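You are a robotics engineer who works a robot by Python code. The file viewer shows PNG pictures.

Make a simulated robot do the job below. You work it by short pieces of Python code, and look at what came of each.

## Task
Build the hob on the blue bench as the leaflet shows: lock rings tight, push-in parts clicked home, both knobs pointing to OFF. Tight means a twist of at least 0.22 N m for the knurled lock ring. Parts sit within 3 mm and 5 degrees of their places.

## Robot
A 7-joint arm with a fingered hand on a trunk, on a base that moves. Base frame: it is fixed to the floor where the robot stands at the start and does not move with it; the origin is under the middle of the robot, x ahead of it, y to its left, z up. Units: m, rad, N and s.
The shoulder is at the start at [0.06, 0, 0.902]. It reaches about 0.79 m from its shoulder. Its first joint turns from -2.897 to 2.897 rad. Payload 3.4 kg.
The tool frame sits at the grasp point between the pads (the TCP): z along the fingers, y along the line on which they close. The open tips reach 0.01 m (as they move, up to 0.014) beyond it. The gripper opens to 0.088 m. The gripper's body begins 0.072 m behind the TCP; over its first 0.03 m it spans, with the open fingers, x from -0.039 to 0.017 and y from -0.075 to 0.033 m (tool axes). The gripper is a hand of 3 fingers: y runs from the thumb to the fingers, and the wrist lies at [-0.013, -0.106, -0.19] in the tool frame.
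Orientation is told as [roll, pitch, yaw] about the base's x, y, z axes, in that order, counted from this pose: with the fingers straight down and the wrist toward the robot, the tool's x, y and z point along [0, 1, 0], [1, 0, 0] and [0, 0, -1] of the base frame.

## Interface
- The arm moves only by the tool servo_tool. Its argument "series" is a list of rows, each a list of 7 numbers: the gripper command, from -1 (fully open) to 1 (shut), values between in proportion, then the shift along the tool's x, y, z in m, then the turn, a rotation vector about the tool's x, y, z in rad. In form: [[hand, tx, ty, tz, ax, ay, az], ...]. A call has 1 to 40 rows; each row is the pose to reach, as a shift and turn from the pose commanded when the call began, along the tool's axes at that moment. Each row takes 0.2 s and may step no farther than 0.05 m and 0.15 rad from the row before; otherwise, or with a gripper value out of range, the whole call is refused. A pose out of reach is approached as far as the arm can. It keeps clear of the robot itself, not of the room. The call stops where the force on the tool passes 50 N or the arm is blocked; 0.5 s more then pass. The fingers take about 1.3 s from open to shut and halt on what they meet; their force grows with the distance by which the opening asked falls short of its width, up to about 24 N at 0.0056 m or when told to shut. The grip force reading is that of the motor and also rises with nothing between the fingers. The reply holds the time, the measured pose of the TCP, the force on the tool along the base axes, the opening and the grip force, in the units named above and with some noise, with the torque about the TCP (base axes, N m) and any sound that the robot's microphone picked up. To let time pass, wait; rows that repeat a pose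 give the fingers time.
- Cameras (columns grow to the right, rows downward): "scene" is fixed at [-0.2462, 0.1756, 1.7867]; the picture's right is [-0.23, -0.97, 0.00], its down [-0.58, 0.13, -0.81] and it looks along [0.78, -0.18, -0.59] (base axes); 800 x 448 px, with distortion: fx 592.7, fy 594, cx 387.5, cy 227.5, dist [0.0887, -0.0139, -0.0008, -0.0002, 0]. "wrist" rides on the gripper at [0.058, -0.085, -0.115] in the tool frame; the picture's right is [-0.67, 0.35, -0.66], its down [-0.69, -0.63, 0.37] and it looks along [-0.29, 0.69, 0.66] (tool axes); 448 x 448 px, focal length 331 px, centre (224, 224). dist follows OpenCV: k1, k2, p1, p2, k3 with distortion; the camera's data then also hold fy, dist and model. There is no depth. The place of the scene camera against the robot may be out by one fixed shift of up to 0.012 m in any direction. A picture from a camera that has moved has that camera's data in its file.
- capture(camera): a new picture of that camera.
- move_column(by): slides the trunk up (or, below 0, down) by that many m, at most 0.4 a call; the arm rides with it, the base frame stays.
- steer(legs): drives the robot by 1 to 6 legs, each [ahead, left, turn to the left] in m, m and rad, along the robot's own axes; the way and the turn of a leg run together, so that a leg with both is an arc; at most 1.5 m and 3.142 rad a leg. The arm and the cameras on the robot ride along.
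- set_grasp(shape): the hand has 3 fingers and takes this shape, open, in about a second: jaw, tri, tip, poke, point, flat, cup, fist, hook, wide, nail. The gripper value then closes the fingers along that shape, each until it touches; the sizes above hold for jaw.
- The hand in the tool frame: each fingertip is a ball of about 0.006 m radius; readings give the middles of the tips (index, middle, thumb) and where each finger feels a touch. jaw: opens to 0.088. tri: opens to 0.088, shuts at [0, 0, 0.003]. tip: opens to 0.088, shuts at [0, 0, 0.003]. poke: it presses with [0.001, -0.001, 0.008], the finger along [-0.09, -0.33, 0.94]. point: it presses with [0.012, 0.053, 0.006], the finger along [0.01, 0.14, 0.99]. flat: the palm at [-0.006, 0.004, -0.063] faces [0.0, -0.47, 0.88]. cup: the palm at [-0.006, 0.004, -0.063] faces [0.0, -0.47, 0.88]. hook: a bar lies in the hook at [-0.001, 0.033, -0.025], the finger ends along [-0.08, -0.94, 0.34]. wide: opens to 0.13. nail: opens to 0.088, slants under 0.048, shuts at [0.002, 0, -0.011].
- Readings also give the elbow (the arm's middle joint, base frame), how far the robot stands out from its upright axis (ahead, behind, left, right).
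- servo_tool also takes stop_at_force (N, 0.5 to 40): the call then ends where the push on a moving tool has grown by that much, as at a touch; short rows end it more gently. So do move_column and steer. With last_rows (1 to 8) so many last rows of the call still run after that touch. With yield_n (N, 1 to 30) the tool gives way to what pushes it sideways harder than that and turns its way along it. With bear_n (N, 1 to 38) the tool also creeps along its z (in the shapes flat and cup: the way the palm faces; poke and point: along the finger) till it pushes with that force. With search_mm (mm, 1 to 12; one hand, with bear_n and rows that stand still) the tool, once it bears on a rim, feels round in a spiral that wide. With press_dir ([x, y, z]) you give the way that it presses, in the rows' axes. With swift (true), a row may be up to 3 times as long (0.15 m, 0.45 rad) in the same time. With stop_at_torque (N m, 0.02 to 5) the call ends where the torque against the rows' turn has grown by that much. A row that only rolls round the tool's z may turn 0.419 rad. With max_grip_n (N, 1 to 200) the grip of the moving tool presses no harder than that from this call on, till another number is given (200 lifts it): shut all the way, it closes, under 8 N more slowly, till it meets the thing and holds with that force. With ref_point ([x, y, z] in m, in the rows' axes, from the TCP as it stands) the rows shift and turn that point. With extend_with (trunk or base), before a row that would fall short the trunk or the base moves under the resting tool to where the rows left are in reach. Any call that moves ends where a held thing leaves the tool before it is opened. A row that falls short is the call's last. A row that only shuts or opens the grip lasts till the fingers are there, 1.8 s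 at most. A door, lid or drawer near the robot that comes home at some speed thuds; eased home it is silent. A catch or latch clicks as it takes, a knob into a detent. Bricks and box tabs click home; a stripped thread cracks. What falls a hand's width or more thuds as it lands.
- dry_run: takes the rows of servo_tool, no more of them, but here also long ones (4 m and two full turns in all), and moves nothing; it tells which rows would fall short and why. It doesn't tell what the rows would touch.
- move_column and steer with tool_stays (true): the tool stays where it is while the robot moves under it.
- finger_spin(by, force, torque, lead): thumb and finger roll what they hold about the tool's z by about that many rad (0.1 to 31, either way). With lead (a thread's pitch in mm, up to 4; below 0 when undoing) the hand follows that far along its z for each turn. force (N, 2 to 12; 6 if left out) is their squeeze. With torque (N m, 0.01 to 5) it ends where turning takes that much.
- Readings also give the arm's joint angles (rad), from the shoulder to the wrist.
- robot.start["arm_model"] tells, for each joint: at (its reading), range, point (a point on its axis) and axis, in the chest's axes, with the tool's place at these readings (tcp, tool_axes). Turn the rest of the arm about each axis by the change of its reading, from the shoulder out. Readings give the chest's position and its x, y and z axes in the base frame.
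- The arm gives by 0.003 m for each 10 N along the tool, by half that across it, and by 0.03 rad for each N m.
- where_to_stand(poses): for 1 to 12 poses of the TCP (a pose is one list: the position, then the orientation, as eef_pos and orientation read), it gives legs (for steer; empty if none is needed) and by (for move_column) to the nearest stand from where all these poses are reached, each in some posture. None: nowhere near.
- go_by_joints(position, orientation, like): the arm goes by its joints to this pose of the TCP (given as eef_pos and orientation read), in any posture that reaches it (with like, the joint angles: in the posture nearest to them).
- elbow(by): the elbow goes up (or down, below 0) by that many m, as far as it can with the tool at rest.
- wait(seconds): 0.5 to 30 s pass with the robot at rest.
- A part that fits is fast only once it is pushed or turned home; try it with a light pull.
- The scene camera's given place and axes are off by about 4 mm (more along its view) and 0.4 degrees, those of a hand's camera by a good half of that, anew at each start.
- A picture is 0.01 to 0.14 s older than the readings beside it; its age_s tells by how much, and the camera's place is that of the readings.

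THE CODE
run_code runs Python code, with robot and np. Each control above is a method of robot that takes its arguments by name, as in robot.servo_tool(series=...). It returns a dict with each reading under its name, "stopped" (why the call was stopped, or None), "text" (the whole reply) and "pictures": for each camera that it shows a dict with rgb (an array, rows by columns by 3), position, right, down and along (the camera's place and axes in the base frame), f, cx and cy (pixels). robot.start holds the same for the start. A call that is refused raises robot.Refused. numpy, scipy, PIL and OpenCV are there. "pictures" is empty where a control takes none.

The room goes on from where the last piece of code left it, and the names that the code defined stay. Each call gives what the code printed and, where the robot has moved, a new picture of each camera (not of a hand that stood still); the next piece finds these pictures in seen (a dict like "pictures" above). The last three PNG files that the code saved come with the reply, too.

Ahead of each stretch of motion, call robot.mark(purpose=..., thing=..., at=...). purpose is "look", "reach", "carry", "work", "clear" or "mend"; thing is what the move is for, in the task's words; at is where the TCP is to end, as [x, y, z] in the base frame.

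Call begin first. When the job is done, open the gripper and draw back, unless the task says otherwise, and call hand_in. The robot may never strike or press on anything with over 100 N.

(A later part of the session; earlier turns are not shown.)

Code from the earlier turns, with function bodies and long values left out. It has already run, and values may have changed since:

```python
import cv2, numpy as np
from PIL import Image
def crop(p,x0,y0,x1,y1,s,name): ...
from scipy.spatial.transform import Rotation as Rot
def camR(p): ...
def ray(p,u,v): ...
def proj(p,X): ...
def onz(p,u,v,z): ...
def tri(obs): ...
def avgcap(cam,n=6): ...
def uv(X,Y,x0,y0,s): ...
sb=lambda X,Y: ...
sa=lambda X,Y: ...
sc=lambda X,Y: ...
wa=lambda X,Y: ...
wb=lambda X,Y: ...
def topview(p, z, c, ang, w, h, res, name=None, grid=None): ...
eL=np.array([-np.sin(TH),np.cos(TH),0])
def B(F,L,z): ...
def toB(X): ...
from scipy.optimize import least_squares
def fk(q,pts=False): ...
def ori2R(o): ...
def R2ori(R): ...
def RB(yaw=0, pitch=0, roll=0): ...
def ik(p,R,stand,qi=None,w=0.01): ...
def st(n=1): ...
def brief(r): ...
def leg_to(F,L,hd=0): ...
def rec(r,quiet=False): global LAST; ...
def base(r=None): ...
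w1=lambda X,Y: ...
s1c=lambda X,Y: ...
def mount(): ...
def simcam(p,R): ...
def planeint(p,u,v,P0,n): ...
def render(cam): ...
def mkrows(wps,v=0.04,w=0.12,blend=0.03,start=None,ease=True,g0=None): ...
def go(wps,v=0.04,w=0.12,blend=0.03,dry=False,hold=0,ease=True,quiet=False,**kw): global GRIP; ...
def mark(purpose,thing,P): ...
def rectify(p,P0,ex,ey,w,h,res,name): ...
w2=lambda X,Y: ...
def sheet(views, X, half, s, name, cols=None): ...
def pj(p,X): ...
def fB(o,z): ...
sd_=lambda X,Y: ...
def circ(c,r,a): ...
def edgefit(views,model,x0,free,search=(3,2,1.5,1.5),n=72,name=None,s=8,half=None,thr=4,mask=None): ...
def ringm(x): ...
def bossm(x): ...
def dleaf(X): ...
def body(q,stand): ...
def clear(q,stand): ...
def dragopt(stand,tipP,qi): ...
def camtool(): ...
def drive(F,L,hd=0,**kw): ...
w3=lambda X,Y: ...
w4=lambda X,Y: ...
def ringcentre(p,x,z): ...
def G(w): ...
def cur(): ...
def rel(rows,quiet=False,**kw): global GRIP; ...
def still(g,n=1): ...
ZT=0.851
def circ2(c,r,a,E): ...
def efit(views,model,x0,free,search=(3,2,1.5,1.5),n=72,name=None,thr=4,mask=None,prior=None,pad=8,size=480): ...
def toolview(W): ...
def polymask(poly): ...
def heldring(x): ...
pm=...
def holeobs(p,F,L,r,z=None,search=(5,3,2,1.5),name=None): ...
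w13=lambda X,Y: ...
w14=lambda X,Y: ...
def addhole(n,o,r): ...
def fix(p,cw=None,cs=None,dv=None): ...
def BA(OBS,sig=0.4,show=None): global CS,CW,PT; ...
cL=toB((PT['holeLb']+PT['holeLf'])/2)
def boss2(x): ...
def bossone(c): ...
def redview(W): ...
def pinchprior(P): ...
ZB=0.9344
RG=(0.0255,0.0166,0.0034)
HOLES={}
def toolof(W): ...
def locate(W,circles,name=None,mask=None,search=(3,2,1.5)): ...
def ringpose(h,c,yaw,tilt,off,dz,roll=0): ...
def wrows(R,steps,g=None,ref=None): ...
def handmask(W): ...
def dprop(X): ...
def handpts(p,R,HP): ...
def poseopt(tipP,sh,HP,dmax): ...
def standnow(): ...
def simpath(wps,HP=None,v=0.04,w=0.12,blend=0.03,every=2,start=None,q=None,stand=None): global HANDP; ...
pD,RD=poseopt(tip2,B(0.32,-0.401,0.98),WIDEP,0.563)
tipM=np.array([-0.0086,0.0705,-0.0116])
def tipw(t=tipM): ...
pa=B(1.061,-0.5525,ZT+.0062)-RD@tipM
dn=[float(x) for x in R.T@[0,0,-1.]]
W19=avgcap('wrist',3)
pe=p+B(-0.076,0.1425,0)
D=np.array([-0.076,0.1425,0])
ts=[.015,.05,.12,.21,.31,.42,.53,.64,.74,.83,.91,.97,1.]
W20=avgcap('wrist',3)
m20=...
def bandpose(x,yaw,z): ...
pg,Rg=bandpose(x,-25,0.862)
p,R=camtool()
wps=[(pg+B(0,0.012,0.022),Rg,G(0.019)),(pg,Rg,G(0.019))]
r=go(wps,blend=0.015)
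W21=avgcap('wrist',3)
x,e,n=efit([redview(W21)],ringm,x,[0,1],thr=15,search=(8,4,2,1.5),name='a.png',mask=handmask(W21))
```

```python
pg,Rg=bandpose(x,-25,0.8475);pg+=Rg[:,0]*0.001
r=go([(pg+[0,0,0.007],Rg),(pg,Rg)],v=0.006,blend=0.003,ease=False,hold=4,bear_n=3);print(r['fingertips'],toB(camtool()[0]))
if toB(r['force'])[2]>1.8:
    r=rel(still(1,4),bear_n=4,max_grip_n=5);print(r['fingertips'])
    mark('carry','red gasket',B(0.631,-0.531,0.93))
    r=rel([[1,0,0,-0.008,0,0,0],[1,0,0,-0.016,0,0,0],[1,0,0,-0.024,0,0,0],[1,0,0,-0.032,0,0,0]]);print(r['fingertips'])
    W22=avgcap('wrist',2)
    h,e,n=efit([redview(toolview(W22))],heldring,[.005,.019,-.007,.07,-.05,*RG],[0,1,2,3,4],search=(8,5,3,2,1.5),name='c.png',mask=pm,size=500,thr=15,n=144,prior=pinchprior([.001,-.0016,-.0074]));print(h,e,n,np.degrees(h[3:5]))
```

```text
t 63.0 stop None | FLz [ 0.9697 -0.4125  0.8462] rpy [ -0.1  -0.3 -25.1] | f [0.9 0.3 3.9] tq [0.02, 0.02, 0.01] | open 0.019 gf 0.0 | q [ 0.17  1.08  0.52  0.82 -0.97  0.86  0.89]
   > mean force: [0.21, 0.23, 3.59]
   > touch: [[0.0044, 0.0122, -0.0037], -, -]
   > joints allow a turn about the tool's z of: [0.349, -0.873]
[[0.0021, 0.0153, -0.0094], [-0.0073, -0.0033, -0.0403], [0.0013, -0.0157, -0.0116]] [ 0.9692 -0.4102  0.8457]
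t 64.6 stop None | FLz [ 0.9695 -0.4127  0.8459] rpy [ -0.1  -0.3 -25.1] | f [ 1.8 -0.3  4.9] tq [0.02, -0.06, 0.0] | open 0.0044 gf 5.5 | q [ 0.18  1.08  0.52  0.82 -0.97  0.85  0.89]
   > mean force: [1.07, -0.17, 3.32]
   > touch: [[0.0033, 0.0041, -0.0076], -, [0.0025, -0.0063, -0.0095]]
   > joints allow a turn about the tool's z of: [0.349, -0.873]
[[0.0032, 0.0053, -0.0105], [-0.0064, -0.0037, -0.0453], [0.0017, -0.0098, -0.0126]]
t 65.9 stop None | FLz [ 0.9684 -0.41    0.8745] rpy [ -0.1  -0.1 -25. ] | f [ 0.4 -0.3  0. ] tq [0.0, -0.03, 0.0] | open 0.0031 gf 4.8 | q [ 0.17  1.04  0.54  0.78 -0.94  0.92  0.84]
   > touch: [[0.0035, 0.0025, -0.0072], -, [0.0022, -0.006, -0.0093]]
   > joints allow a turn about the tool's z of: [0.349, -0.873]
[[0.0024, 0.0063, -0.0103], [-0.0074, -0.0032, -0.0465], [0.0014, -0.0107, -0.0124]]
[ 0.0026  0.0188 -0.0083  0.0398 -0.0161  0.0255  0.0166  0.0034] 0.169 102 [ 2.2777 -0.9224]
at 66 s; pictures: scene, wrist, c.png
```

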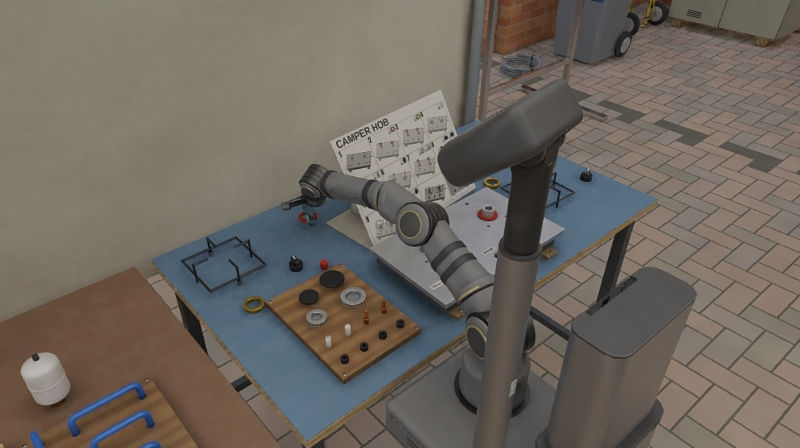

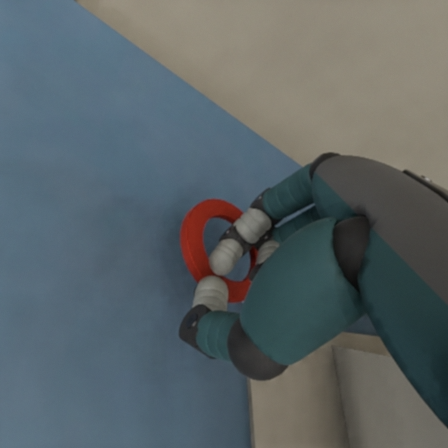

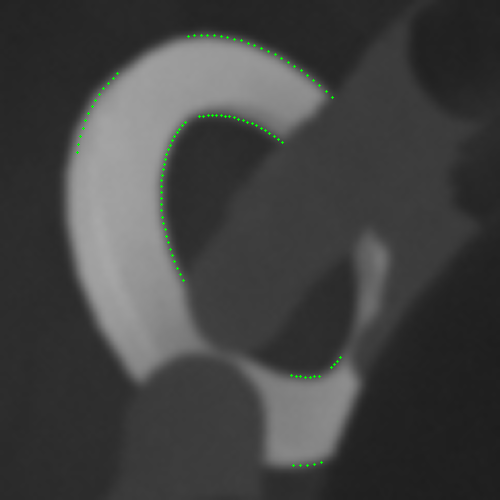

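```python
p,R=ringpose(h,cL,-10,6.5,0.001,0.009)
wps=[(B(0.92,-0.365,0.925),RB(-20)),(B(0.76,-0.375,0.98),RB(-12,2)),(p+B(0.005,0.01,0.03),R),(p,R)]
simpath(wps,blend=0.06,every=3)
r=go(wps,blend=0.06);print(r['fingertips'])
W23=avgcap('wrist',3);crop(W23,60,150,300,400,4,'a.png')
pt,Rt=locate(W23,[HOLES['Ll'],HOLES['Lf'],HOLES['Lb']])
h,e,n=efit([redview(toolview(W23))],heldring,h,[0,1,2,3,4],search=(6,4,3,2,1.5),name='c.png',mask=pm,size=500,thr=15,n=144,prior=pinchprior([.0025,-.0018,-.008]));print(h,e,n,np.degrees(h[3:5]))
Et=Rot.from_rotvec([h[3],h[4],0]).as_matrix();print('ring bottom centre',toB(pt+Rt@(h[:3]+Et[:,2]*h[7]))-[cL[0],cL[1],ZB],'axis',toB(Rt@Et[:,2]))
```

```text
0 [ 0.962 -0.404  0.882] [ 0.16  0.98  0.49  0.85 -0.89  0.89  0.84] 0.0 leaf 0.048 prop 0.101 table 0.022
3 [ 0.883 -0.367  0.938] [ 0.16  0.53  0.39  1.38 -0.68  0.77  0.82] 0.0 leaf 0.057 prop 0.139 table 0.075
6 [ 0.777 -0.38   0.972] [ 0.2   0.08  0.3   1.84 -0.33  0.66  0.52] 0.0 leaf 0.062 prop 0.144 table 0.075
9 [ 0.696 -0.451  0.975] [ 0.36 -0.22  0.17  2.13  0.06  0.64 -0.02] 0.0 leaf 0.077 prop 0.118 table 0.075
12 [ 0.634 -0.527  0.951] [ 0.58 -0.31  0.06  2.28  0.36  0.65 -0.57] 0.0 leaf 0.120 prop 0.125 table 0.075
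13 [ 0.632 -0.531  0.94 ] [ 0.59 -0.29  0.05  2.31  0.38  0.62 -0.62] 0.0 leaf 0.117 prop 0.121 table 0.075
t 69.8 stop None | FLz [ 0.6318 -0.5319  0.9368] rpy [ 1.3  4.1 -9.9] | f [-1.   0.3 -0.4] tq [0.01, 0.02, 0.0] | open 0.0035 gf 5.1 | q [ 0.74 -0.28  0.18  2.31  0.47  0.63 -0.69]
   > touch: [[0.0021, 0.0014, -0.0058], -, [0.0024, -0.0073, -0.0062]]
   > joints allow a turn about the tool's z of: [3.316, -3.142]
[[0.0038, 0.0047, -0.0107], [-0.0065, -0.002, -0.0486], [0.0026, -0.0105, -0.0121]]
locate [ 1.5249 -1.3837 -0.2213] [-0.932  -0.0863  0.2264] 0.193 108 tool [ 0.631  -0.5315  0.9392]
[ 0.0021  0.0138 -0.0181 -0.3263 -0.067   0.0255  0.0166  0.0034] 0.161 78 [-18.6978  -3.8381]
ring bottom centre [-0.0029 -0.0012  0.0186] axis [ 0.24   -0.091  -0.9665]
at 70 s; pictures: scene, wrist, a.png, c.png
```

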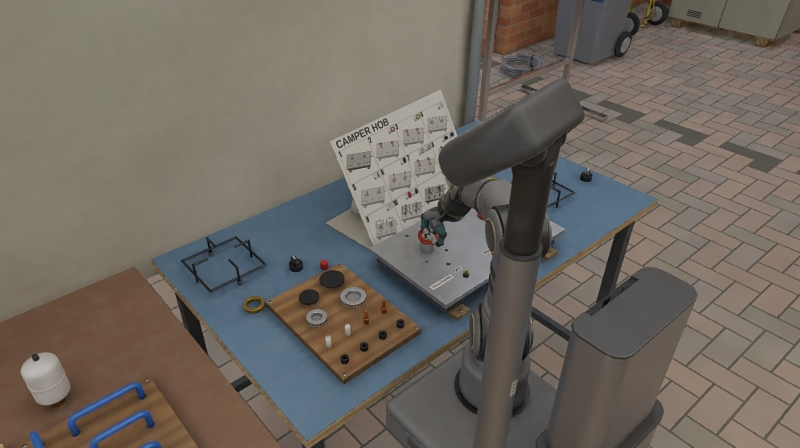

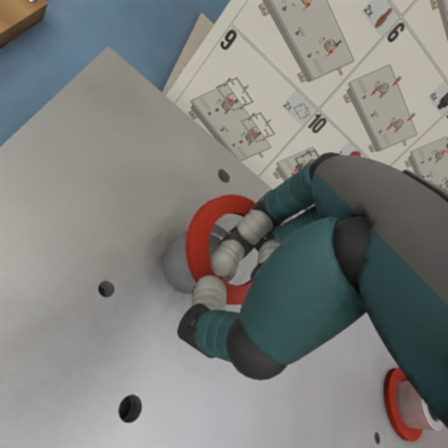

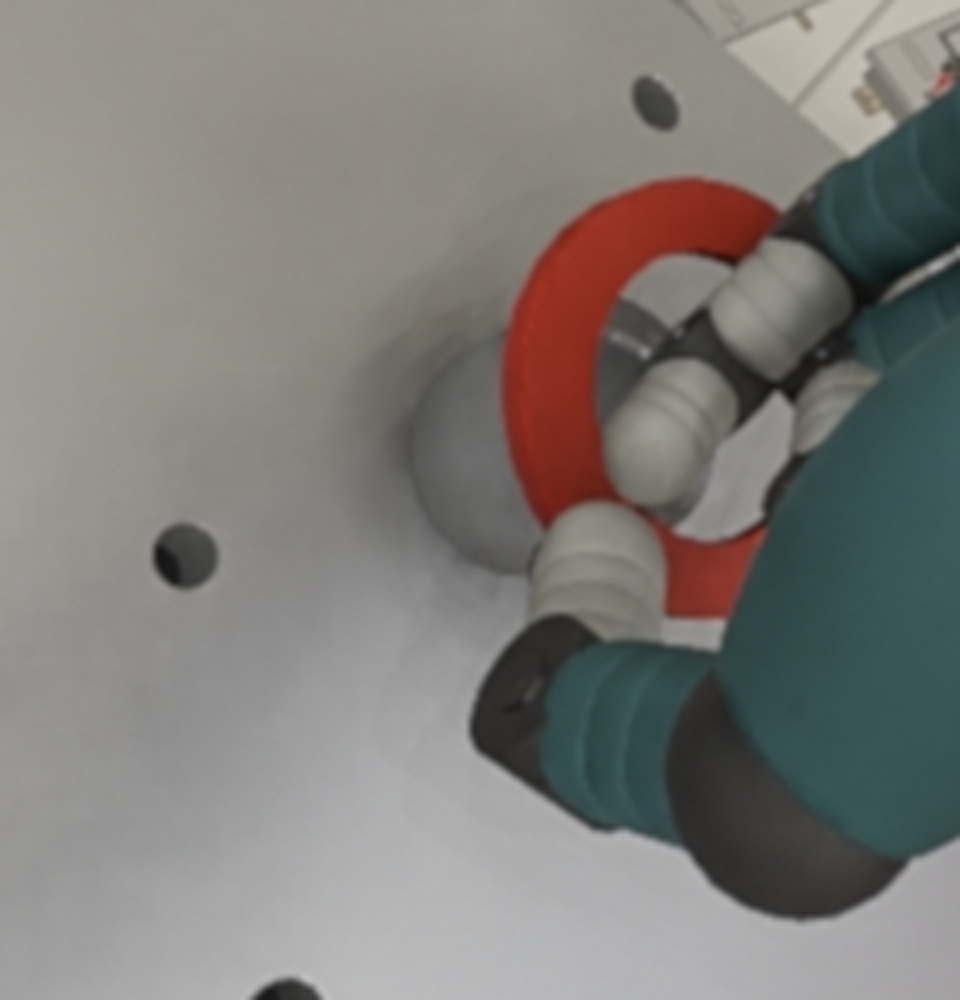

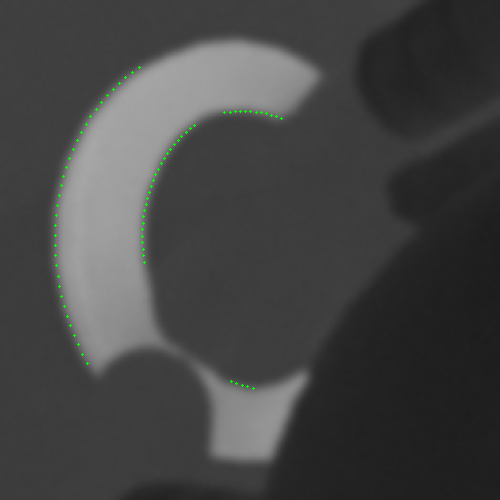

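```python
pm2=polymask([uv(X,Y,60,150,4) for X,Y in ((790,205),(700,300),(595,430),(598,490),(545,520),(520,640),(670,640),(672,530),(720,500),(760,500),(735,640),(900,640),(900,200))])
for init in ([.002,.016,-.017,-.42,-.05],[.003,.017,-.015,-.35,-.1]):
    h,e,n=efit([redview(toolview(W23))],heldring,init+list(RG),[0,1,2,3,4],search=(6,4,3,2,1.5),name='c.png',mask=pm2,size=700,thr=15,n=144,prior=pinchprior([.0023,-.003,-.006]));print(h,e,n,np.degrees(h[3:5]))
    Et=Rot.from_rotvec([h[3],h[4],0]).as_matrix();print('band',Et.T@(np.array([.0023,-.003,-.006])-h[:3]))
print('ring bottom centre',toB(pt+Rt@(h[:3]+Et[:,2]*h[7]))-[cL[0],cL[1],ZB],'axis',toB(Rt@Et[:,2]))
```

```text
[ 0.0021  0.0147 -0.0164 -0.3012  0.032   0.0255  0.0166  0.0034] 0.149 87 [-17.2556   1.8359]
band [-0.     -0.02    0.0047]
[ 0.0021  0.0147 -0.0164 -0.3016  0.032   0.0255  0.0166  0.0034] 0.158 87 [-17.2822   1.8339]
band [-0.     -0.02    0.0047]
ring bottom centre [-0.0022 -0.001   0.0169] axis [ 0.2335  0.0091 -0.9723]
at 70 s; pictures: c.png
```

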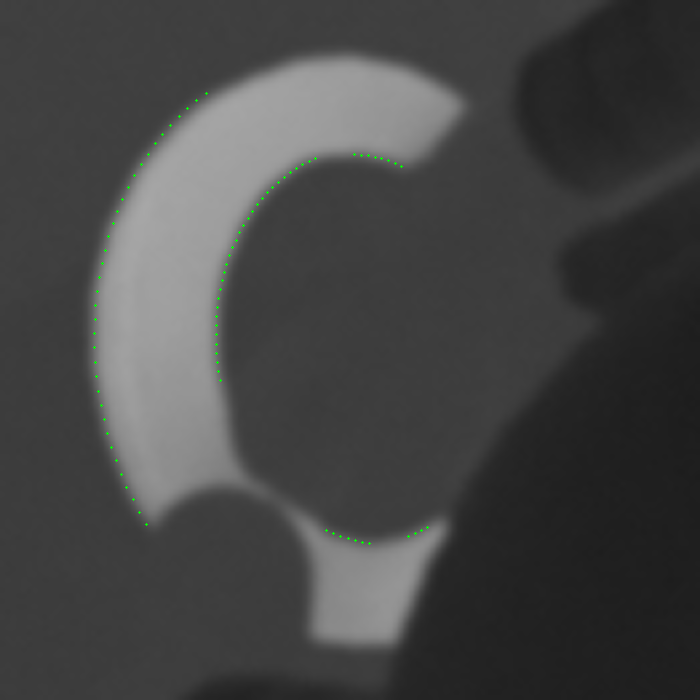

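```python
def redcontour(W,mask,box=(150,170,290,330),lvl=45):
    a=W['rgb'].astype(float);s=a[...,0]-a[...,1];x0,y0,x1,y1=box;K=6
    s=cv2.resize(s[y0:y1,x0:x1],None,fx=K,fy=K,interpolation=cv2.INTER_CUBIC);mx=cv2.dilate(s,np.ones((31,31)));mn=cv2.erode(s,np.ones((31,31)))
    m=((s>(mx+mn)/2)&(mx>50)|(mn>35)).astype(np.uint8)
    cs=cv2.findContours(m,cv2.RETR_LIST,cv2.CHAIN_APPROX_NONE)[0];P=np.vstack([c[:,0] for c in cs if len(c)>60])[::8]
    P=(P+.5)/K-.5+[x0,y0];return np.array([u for u in P if not mask(0,u,0)])
def ringsil(cam,x,P):
    A=np.linspace(0,2*np.pi,120,endpoint=False);E=Rot.from_rotvec([x[3],x[4],0]).as_matrix();t=np.array(x[:3]);b=t+E[:,2]*x[7]
    def sd(U):  # signed distance to a convex polygon, + outside
        e=np.roll(U,-1,0)-U;n=np.stack([e[:,1],-e[:,0]],1);n/=np.linalg.norm(n,axis=1)[:,None];n*=np.sign(((U-U.mean(0))*n).sum(1))[:,None]
        return ((P[:,None]-U[None])*n[None]).sum(2).max(1)
    o=np.minimum(sd(pj(cam,circ2(t,x[5],A,E))),sd(pj(cam,circ2(b,x[5],A,E))));i=np.maximum(sd(pj(cam,circ2(t,x[6],A,E))),sd(pj(cam,circ2(b,x[6],A,E))))
    return np.where(abs(o)<abs(i),o,-i)
def fitheld(W,mask,inits,pin,name=None):
    cam=fix(toolview(W));P=redcontour(W,mask);best=None
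    for x0 in inits:
        s=least_squares(lambda y:np.r_[ringsil(cam,np.r_[y,RG],P)/.3,pinchprior(pin)(np.r_[y,RG])],x0,loss='soft_l1',x_scale=[.001]*3+[.03]*2)
        print(s.x,np.degrees(s.x[3:]).round(1),round(s.cost,1),len(P))
        if best is None or s.cost<best.cost: best=s
    x=np.r_[best.x,RG]
    if name:
        im=cv2.resize(W['rgb'][170:330,150:290],None,fx=6,fy=6,interpolation=cv2.INTER_CUBIC);f=lambda u:(int((u[0]-150+.5)*6),int((u[1]-170+.5)*6))
        for u in P: cv2.circle(im,f(u),1,(255,255,0),-1)
        for c,r_,_,E in heldring(x):
            for u in pj(cam,circ2(c,r_,np.linspace(0,6.28,90),E)): cv2.circle(im,f(u),1,(0,255,0),-1)
        Image.fromarray(im).save(name)
    return x
h=fitheld(W23,pm2,[[.002,.016,-.017,-.42,-.05],[.002,.014,-.02,-.6,0],[.002,.018,-.012,-.2,0]],[.0023,-.003,-.006],'a.png')
Et=Rot.from_rotvec([h[3],h[4],0]).as_matrix();print('band',Et.T@(np.array([.0023,-.003,-.006])-h[:3]))
print('ring bottom centre',toB(pt+Rt@(h[:3]+Et[:,2]*h[7]))-[cL[0],cL[1],ZB],'axis',toB(Rt@Et[:,2]))
```

```text
[ 0.0005  0.0182 -0.0119 -0.291   0.026 ] [-16.7   1.5] 399.8 182
[ 0.0005  0.0182 -0.0119 -0.291   0.026 ] [-16.7   1.5] 399.8 182
[ 0.0005  0.0182 -0.0119 -0.291   0.026 ] [-16.7   1.5] 399.8 182
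band [ 0.0017 -0.022  -0.0004]
ring bottom centre [ 0.0006 -0.0031  0.012 ] axis [ 0.2223  0.0051 -0.975 ]
at 70 s; pictures: a.png
```

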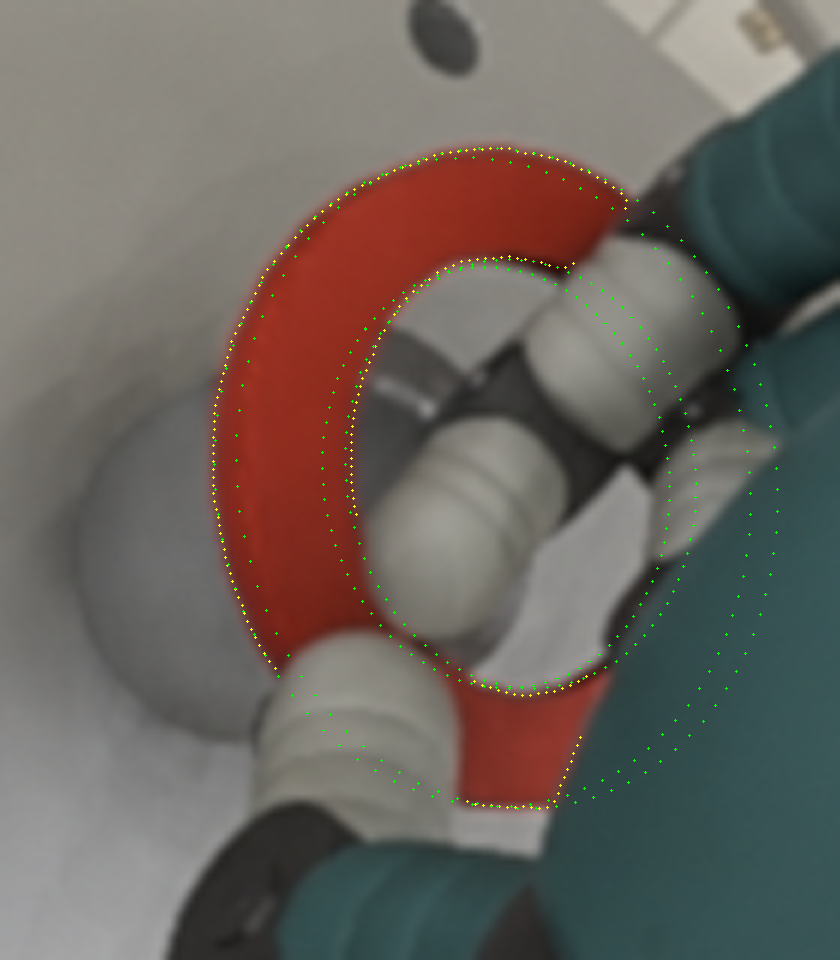

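```python
h[:3]=[0.0012,0.017,-0.0133]
def gofrom(pt,Rt,wps,v=0.02,w=0.1,blend=0.005,ease=True,hold=0,quiet=False,**kw):
    rows=mkrows(wps,v,w,blend,start=(pt,Rt),ease=ease);rows+=[rows[-1]]*hold
    return rel(rows,quiet,**kw)
p,R=ringpose(h,cL,-10,7,0.001,0.008)
r=gofrom(pt,Rt,[(p,R)],w=0.11);print(r['fingertips'])
W24=avgcap('wrist',3)
pt,Rt=locate(W24,[HOLES['Ll'],HOLES['Lf'],HOLES['Lb']])
pm2=polymask([uv(X,Y,150,170,6) for X,Y in ((640,195),(560,260),(345,500),(350,600),(280,655),(240,830),(470,830),(470,670),(520,640),(610,640),(545,790),(545,850),(840,850),(840,150))])
h=fitheld(W24,pm2,[h[:5]],[.0023,-.003,-.006],'a.png')
Et=Rot.from_rotvec([h[3],h[4],0]).as_matrix();print('band',Et.T@(np.array([.0023,-.003,-.006])-h[:3]))
print('ring bottom centre',toB(pt+Rt@(h[:3]+Et[:,2]*h[7]))-[cL[0],cL[1],ZB],'axis',toB(Rt@Et[:,2]))
```

```text
t 71.2 stop None | FLz [ 0.6319 -0.5298  0.9387] rpy [ -1.5  23.5 -10.3] | f [ 0.3 -0.9  0. ] tq [0.0, 0.01, -0.01] | open 0.0035 gf 4.8 | q [ 0.78 -0.06  0.34  2.02  0.07  0.95 -0.31]
   > touch: [[0.0029, 0.0012, -0.007], -, [0.0019, -0.0075, -0.0061]]
   > joints allow a turn about the tool's z of: [2.269, -2.094]
[[0.0038, 0.0047, -0.0107], [-0.0065, -0.002, -0.0486], [0.003, -0.0107, -0.0104]]
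locate [-0.0639 -0.5393 -0.3023] [-0.6088  0.6721  0.6973] 0.101 108 tool [ 0.6313 -0.5286  0.9398]
[ 0.0009  0.0163 -0.014  -0.3003  0.021 ] [-17.2   1.2] 171.1 164
band [ 0.0013 -0.0208  0.002 ]
ring bottom centre [0.0015 0.0004 0.0083] axis [-0.1108  0.0151 -0.9937]
at 71 s; pictures: scene, wrist, a.png
```

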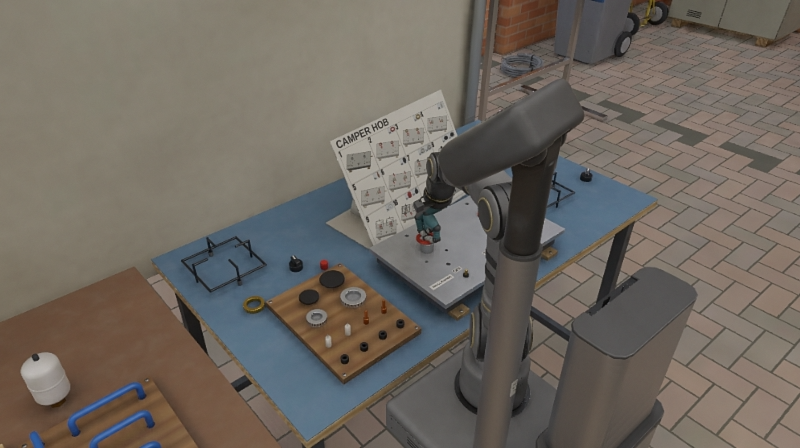

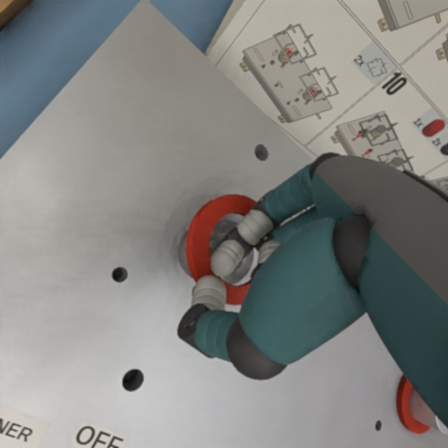

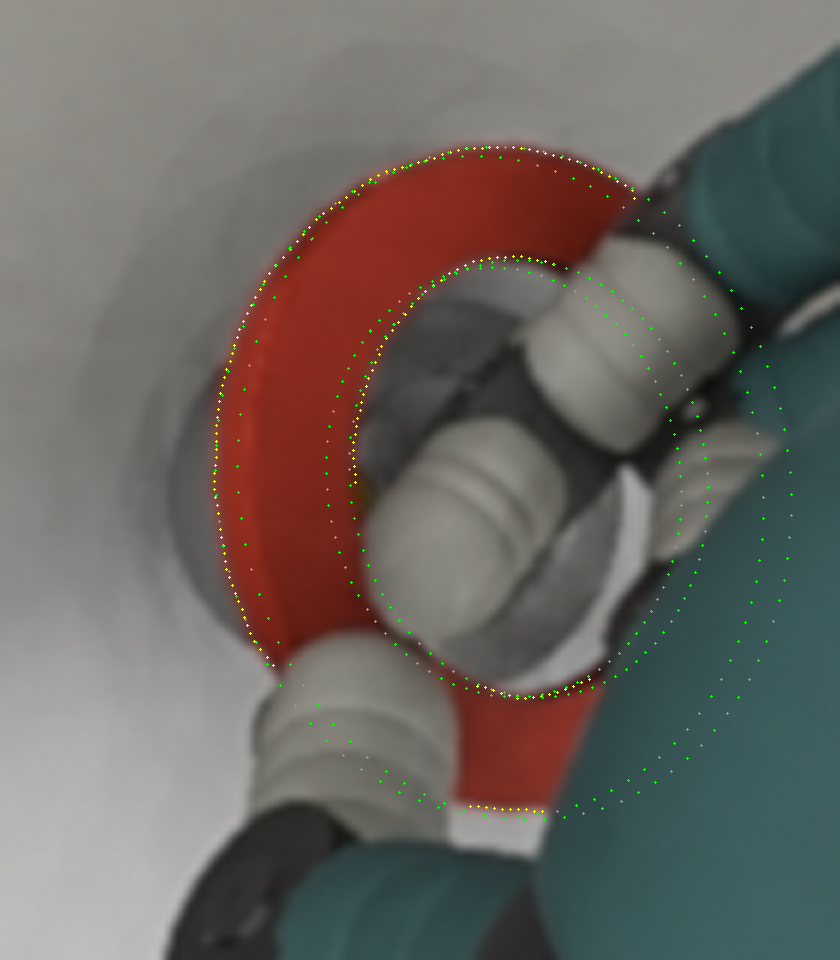

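```python
r=rel(wrows(Rt,[(-.0003,-.0003,-.003),(-.0005,-.0005,-.006),(-.0006,-.0005,-.0078),(-.001,-.0005,-.0088)]));print(r['fingertips'])
W25=avgcap('wrist',3)
pt,Rt=locate(W25,[HOLES['Ll'],HOLES['Lf'],HOLES['Lb']])
h=fitheld(W25,pm2,[h[:5]],[.0023,-.003,-.006],'a.png');crop(W25,150,170,290,330,6,'b.png')
Et=Rot.from_rotvec([h[3],h[4],0]).as_matrix();print('band',Et.T@(np.array([.0023,-.003,-.006])-h[:3]))
print('ring bottom centre',toB(pt+Rt@(h[:3]+Et[:,2]*h[7]))-[cL[0],cL[1],ZB],'axis',toB(Rt@Et[:,2]))
```

```text
t 72.3 stop None | FLz [ 0.6326 -0.53    0.9326] rpy [ -1.5  23.5 -10.2] | f [1.2 0.2 4.9] tq [0.08, -0.06, 0.0] | open 0.0037 gf 4.6 | q [ 0.78 -0.06  0.34  2.04  0.08  0.92 -0.31]
   > touch: [[0.0035, 0.0041, -0.0063], -, [0.0028, -0.0071, -0.0063]]
   > joints allow a turn about the tool's z of: [2.269, -2.094]
[[0.0038, 0.0047, -0.0107], [-0.0065, -0.002, -0.0486], [0.003, -0.0107, -0.0104]]
locate [-0.1262 -1.1634 -0.0666] [-0.8145  0.31   -0.7483] 0.104 108 tool [ 0.6307 -0.5291  0.9333]
[ 0.001   0.0158 -0.0142 -0.2957  0.0431] [-16.9   2.5] 159.0 164
band [ 0.0011 -0.0204  0.0024]
ring bottom centre [0.0006 0.0002 0.0022] axis [-0.1073  0.0375 -0.9935]
at 72 s; pictures: scene, wrist, a.png, b.png
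```

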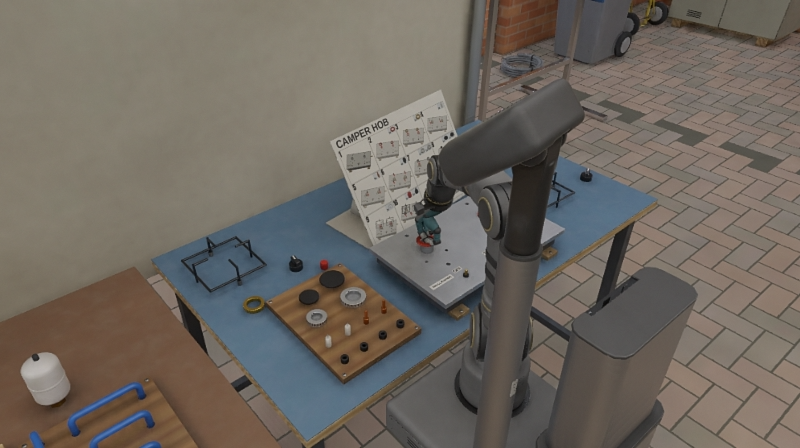

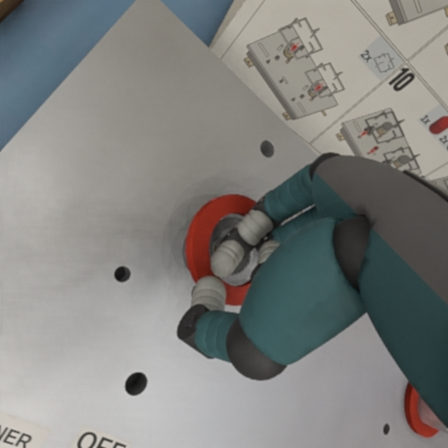

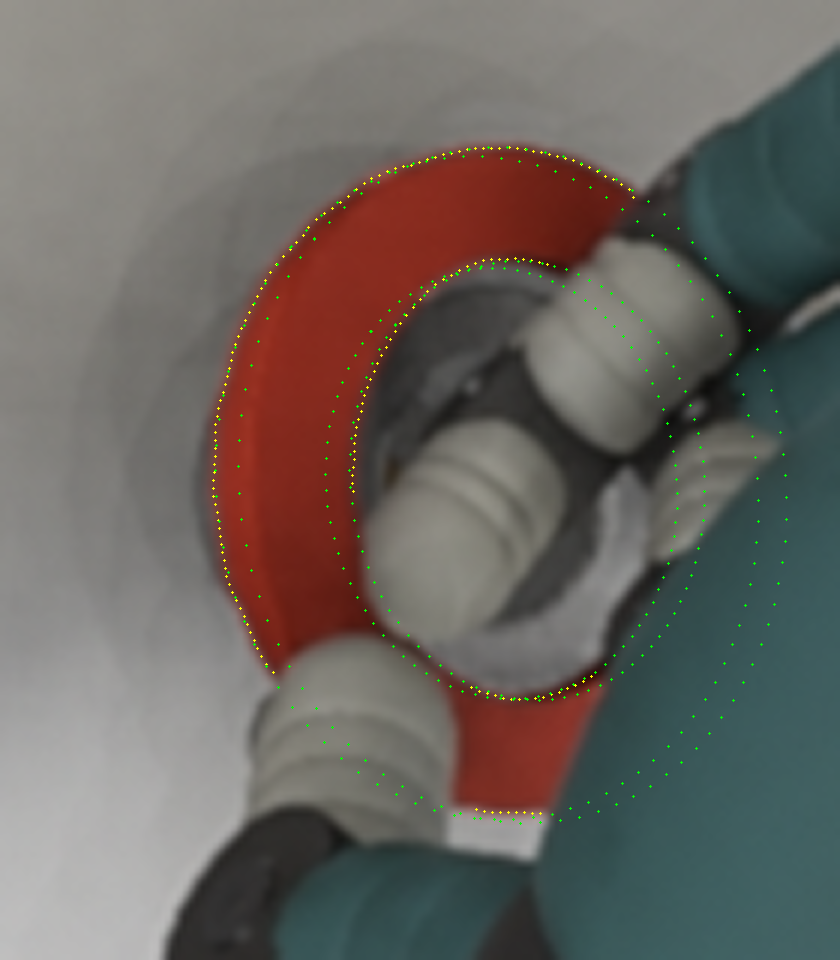

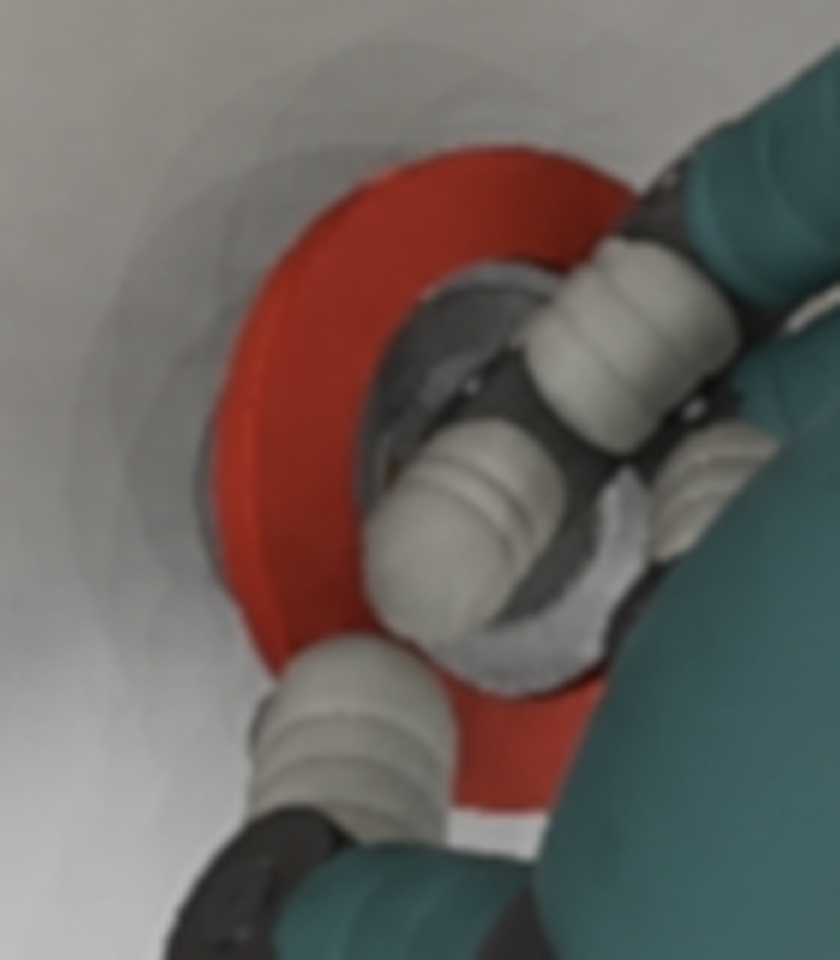

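```python
ref=Rt@np.array([.0035,.0041,-.0063]);ax=np.array([0.17,0.985,0])*np.radians(3.5)
r=rel(wrows(Rt,[(0,0,.0004,ax*.6),(-.0002,0,.0007,ax),(-.0002,0,.0007,ax,G(0.014))],ref=ref));print(r['fingertips'])
W26=avgcap('wrist',2);crop(W26,140,170,300,330,6,'a.png')
```

```text
t 74.3 stop None | FLz [ 0.6285 -0.5293  0.9344] rpy [ -1.4  26.8 -10.1] | f [-7.1  1.5  8.8] tq [0.1, -0.31, 0.05] | open 0.0111 gf 0.0 | q [ 0.77 -0.01  0.35  1.99  0.03  0.99 -0.28]
   > touch: [[0.0022, 0.0292, -0.0156], -, -]
   > joints allow a turn about the tool's z of: [2.269, -1.92]
[[0.0034, 0.0079, -0.0133], [-0.0065, -0.002, -0.0486], [0.0015, -0.0135, -0.011]]
at 74 s; pictures: scene, wrist, a.png
```

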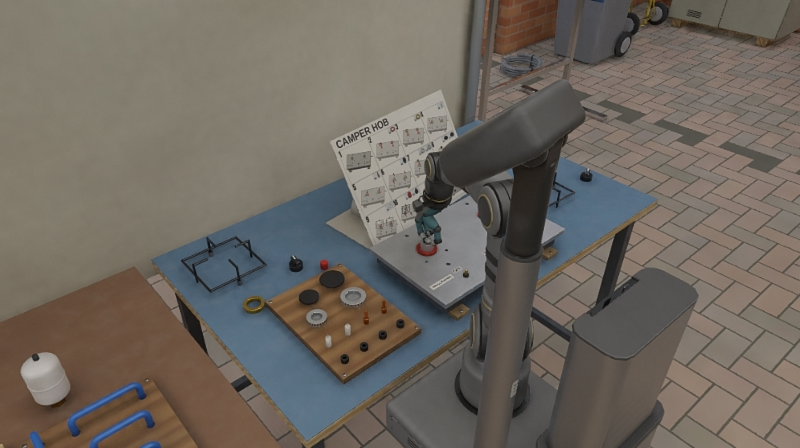

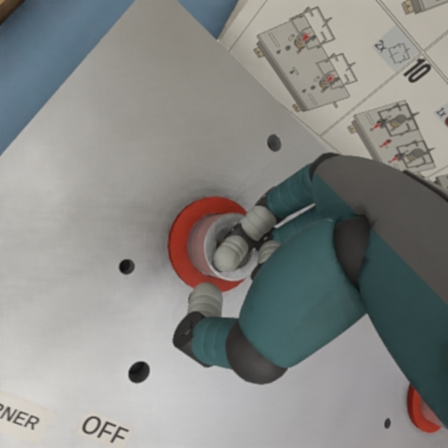

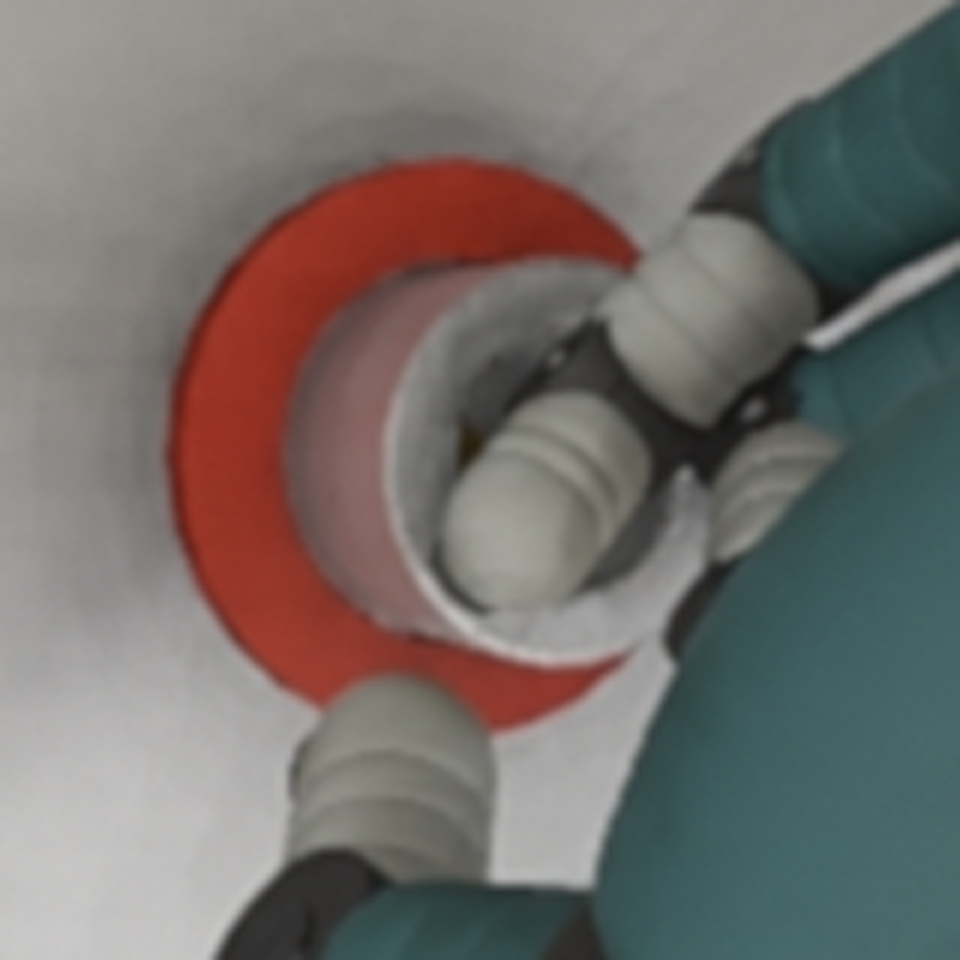

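```python
p,R=camtool();pl=p+B(-0.008,0.008,0.045)
mark('clear','red gasket',pl)
r=go([(pl,Rot.from_rotvec(eL*-0.1).as_matrix()@R)],v=0.03)
r=rec(robot.set_grasp(shape='tri'));GRIP=-1
pg=B(0.809,-0.147,0.895);Rg=RB(-15)
mark('reach','lock ring',B(0.809,-0.147,0.861))
r=go([(B(0.66,-0.33,0.985),RB(-8,5),G(0.075))]);W27=avgcap('wrist',3);crop(W27,0,0,448,448,2.5,'b.png')
r=go([(B(0.79,-0.16,0.935),Rg,G(0.064)),(pg,Rg)],blend=0.04,hold=1);print(r['fingertips'])
W28=avgcap('wrist',3)
x,e,n=efit([W28],ringm,[.809,-.147,ZT+.0095,.0234,.016,.0095],[0,1],search=(10,6,3,2,1.5),name='a.png',mask=handmask(W28));print(x,e,n)
```

```text
t 75.5 stop None | FLz [ 0.6225 -0.5206  0.9768] rpy [-0.4 21.7 -9.5] | f [ 0.4 -0.2  1.3] tq [0.01, -0.01, 0.02] | open 0.0161 gf 0.0 | q [ 0.77 -0.17  0.31  2.    0.14  1.04 -0.36]
   > joints allow a turn about the tool's z of: [2.094, -1.92]
t 76.4 stop None | FLz [ 0.6224 -0.5208  0.9767] rpy [-0.2 21.7 -9.5] | f [-0.1 -0.2 -1. ] tq [0.02, 0.02, -0.01] | open 0.0774 gf 0.0 | q [ 0.77 -0.16  0.31  2.    0.14  1.04 -0.36]
t 78.4 stop None | FLz [ 0.661  -0.3298  0.9848] rpy [ 0.2  4.9 -8.2] | f [-0.1  0.7 -0.3] tq [0.04, 0.0, -0.02] | open 0.0756 gf 0.0 | q [ 0.65 -0.45  0.74  2.17  0.23  0.77  0.14]
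   > joints allow a turn about the tool's z of: [0.0, -2.967]
t 81.1 stop None | FLz [ 0.8104 -0.1474  0.8947] rpy [  0.1  -0.1 -14.7] | f [ 0.5 -1.  -0.4] tq [-0.02, -0.01, 0.02] | open 0.0653 gf 0.1 | q [ 1.88 -0.82  2.13  1.41  0.3   0.74  0.69]
   > joints allow a turn about the tool's z of: [0.873, -2.094]
[[0.0068, 0.0385, 0.0043], [-0.0078, 0.0379, 0.0034], [0.0001, -0.0394, 0.0032]]
[ 0.8083 -0.1444  0.8605  0.0234  0.016   0.0095] 0.371 83
at 81 s; pictures: scene, wrist, b.png, a.png
```

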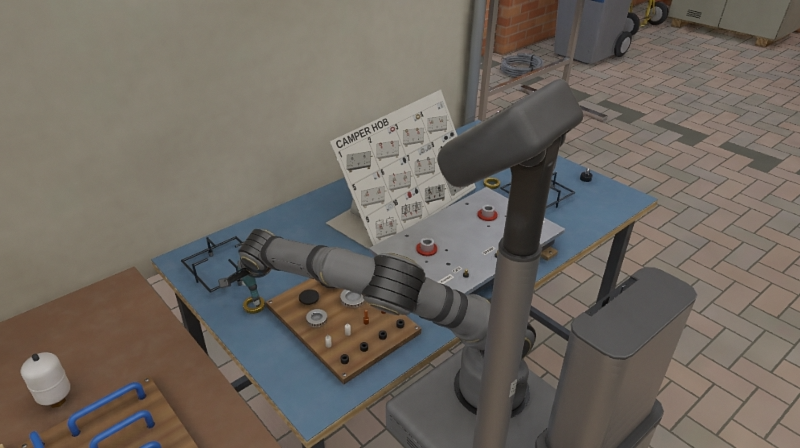

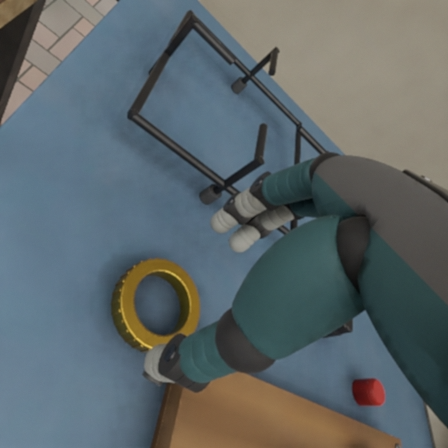

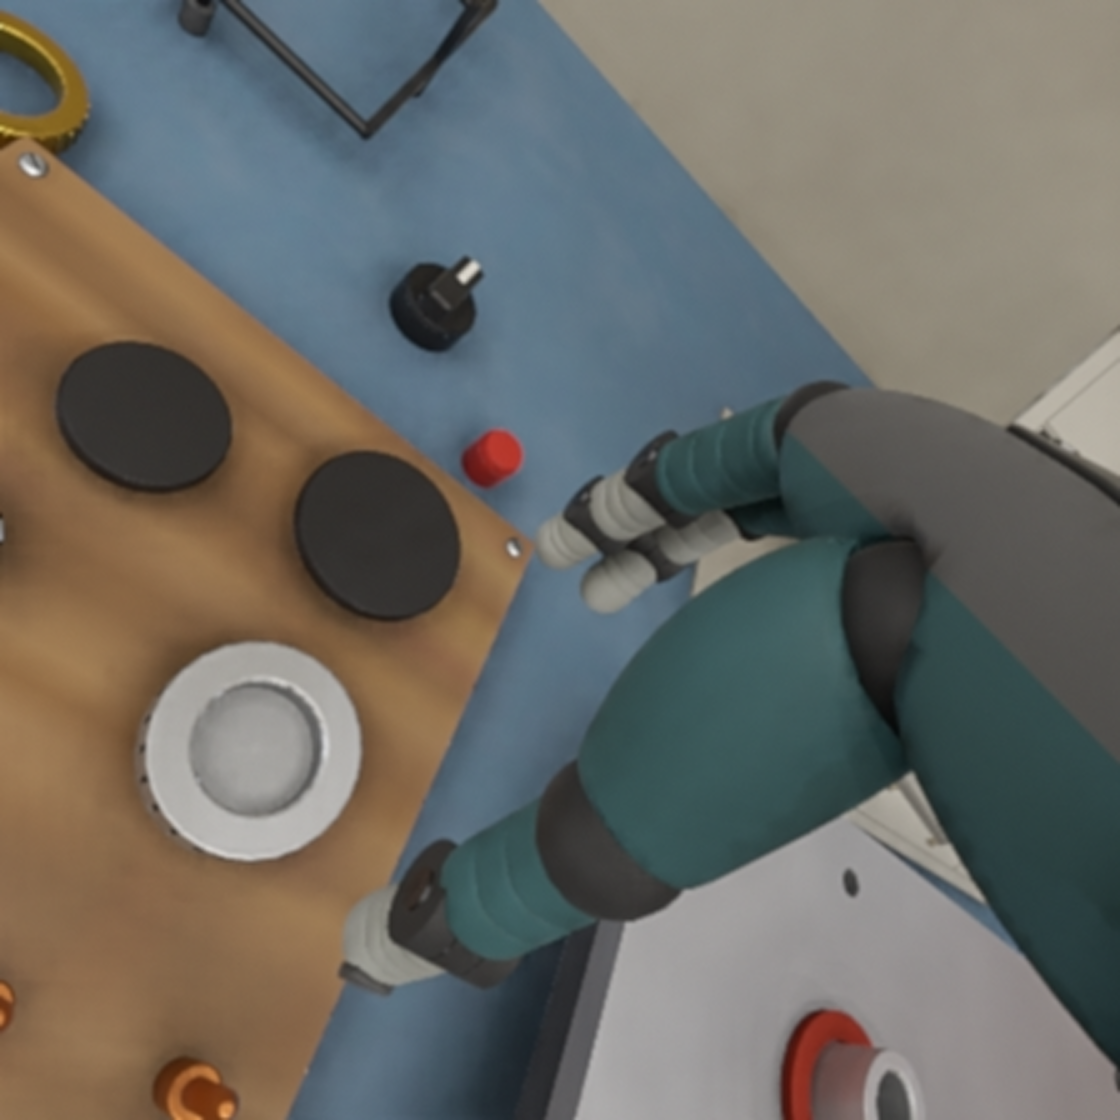

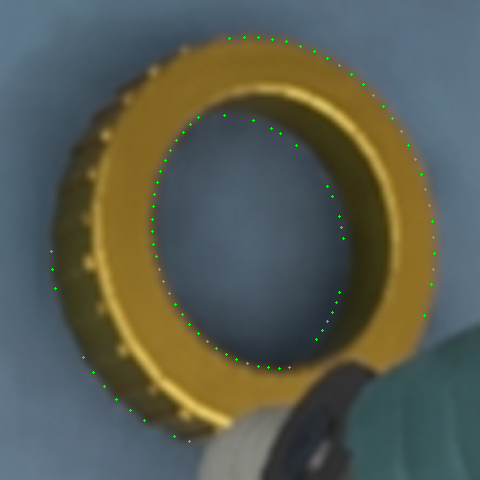

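```python
def yelview(W):
    q=dict(fix(W));a=W['rgb'].astype(float)
    s=(a[...,0]-a[...,2])/(a[...,0]+a[...,2]+20);q['rgb']=np.repeat(np.clip(s*150+100,0,255).astype(np.uint8)[...,None],3,2);return q
mth=polymask([(140,350),(175,330),(210,315),(240,300),(240,400),(140,400)])
x,e,n=efit([yelview(W28)],ringm,[.8083,-.1444,ZT+.009,.0234,.016,.009],[0,1,3,4,5,2],search=(4,3,2,1.5),name='a.png',mask=mth,prior=lambda x:(x[2]-x[5]-ZT)/.0001,n=120,size=700);print(x,e,n)
print(efit([W28],lambda x:[(B(x[0],x[1],x[2]),x[3],'far'),(B(x[0],x[1],x[2]),x[4],'near')],x,[0,1,3,4],search=(2,1.5),mask=mth))
print('board corner',fB((W28,178,386),.866),fB((W28,241,373),.866), toB(camtool()[0]))
w27=lambda X,Y:(W27,)+uv(X,Y,0,0,2.5)
print(fB(w27(28,135),.866))
```

```text
[ 0.8091 -0.1453  0.8586  0.0239  0.0162  0.0076] 0.216 184
(array([ 0.8093, -0.1456,  0.8586,  0.0237,  0.0166,  0.0076]), 0.092, 55)
board corner [ 0.7726 -0.1615  0.866 ] [ 0.7889 -0.1992  0.866 ] [ 0.8102 -0.1466  0.8944]
[ 0.7887 -0.1674  0.866 ]
at 81 s; pictures: a.png
```

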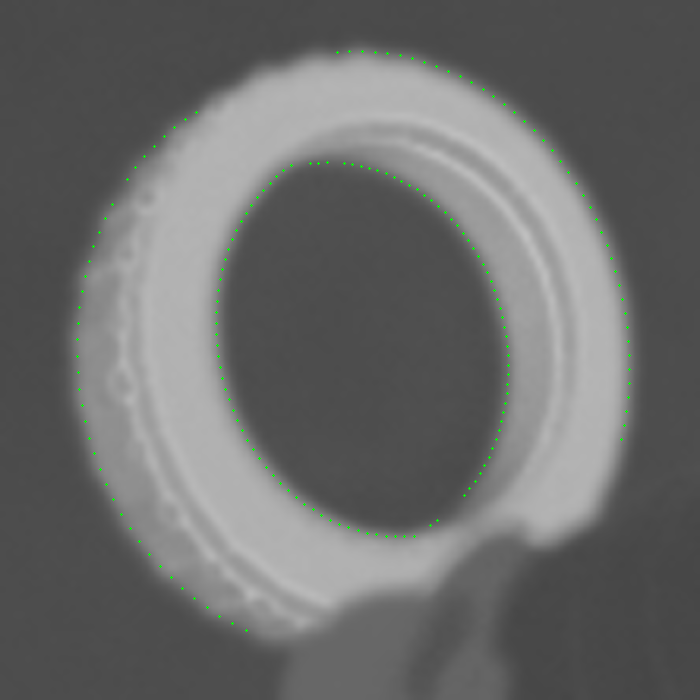

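```python
RL=(0.0238,0.0165,0.008)
Rg=RB(-15);pg=B(.8092,-.1454,0.8625)+Rg[:,0]*0.0005
r=go([(pg,Rg,G(0.06))],v=0.012,hold=1);print(r['fingertips'],toB(camtool()[0]))
if toB(r['force'])[2]<1.5: r=rel(still(GRIP,3),bear_n=2.5);print(toB(camtool()[0]))
r=rel(still(1,2),max_grip_n=18);print(r['fingertips'])
W29=avgcap('wrist',2)
mark('carry','lock ring',B(cL[0],cL[1],0.94))
r=rel([[1,0,0,-0.006,0,0,0],[1,0,0,-0.018,0,0,0],[1,0,0,-0.034,0,0,0],[1,0,0,-0.05,0,0,0]]);print(r['fingertips'])
W30=avgcap('wrist',3);crop(W30,130,190,290,380,6,'a.png')
```

```text
t 82.5 stop None | FLz [ 0.8086 -0.1449  0.8631] rpy [  0.1  -0.1 -14.7] | f [0.9 0.6 0.5] tq [0.02, -0.03, -0.01] | open 0.0612 gf 0.0 | q [ 1.88 -0.87  2.15  1.45  0.32  0.67  0.7 ]
   > joints allow a turn about the tool's z of: [0.873, -0.524]
[[0.0067, 0.0361, 0.0041], [-0.0079, 0.0348, 0.0034], [-0.0007, -0.0355, 0.0027]] [ 0.8084 -0.1443  0.8637]
t 83.7 stop None | FLz [ 0.8085 -0.1441  0.8604] rpy [  0.1  -0.1 -14.7] | f [ 0.3 -0.4 -0.3] tq [0.0, -0.03, 0.0] | open 0.0612 gf 0.0 | q [ 1.88 -0.87  2.15  1.46  0.33  0.66  0.7 ]
   > mean force: [-0.11, -0.02, -0.07]
   > joints allow a turn about the tool's z of: [0.873, -0.524]
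[ 0.8066 -0.1436  0.8601]
t 85.5 stop None | FLz [ 0.8086 -0.1442  0.8602] rpy [  0.1  -0.1 -14.7] | f [ 0.1 -0.9 -0.3] tq [-0.01, 0.02, 0.01] | open 0.037 gf 17.6 | q [ 1.88 -0.87  2.15  1.46  0.33  0.66  0.7 ]
   > mean force: [0.01, -0.08, 0.05]
   > touch: [[0.0068, 0.0204, 0.0031], [-0.0061, 0.0205, 0.0037], [0.0011, -0.0255, 0.0014]]
   > joints allow a turn about the tool's z of: [0.873, -0.524]
[[0.0082, 0.0229, 0.0026], [-0.0071, 0.0236, 0.0031], [0.0003, -0.0278, 0.0029]]
t 86.7 stop None | FLz [ 0.8088 -0.1447  0.9103] rpy [  0.1  -0.1 -14.7] | f [-1.2  0.2 -1.3] tq [0.03, -0.01, 0.0] | open 0.0356 gf 18.2 | q [ 1.86 -0.81  2.1   1.4   0.3   0.78  0.68]
   > touch: [[0.0069, 0.021, 0.0042], [-0.0061, 0.0203, 0.0032], [0.0008, -0.0249, 0.0036]]
   > joints allow a turn about the tool's z of: [0.873, -2.094]
[[0.0079, 0.0228, 0.0035], [-0.0061, 0.0233, 0.004], [0.0, -0.0291, 0.0029]]
at 87 s; pictures: scene, wrist, a.png
```

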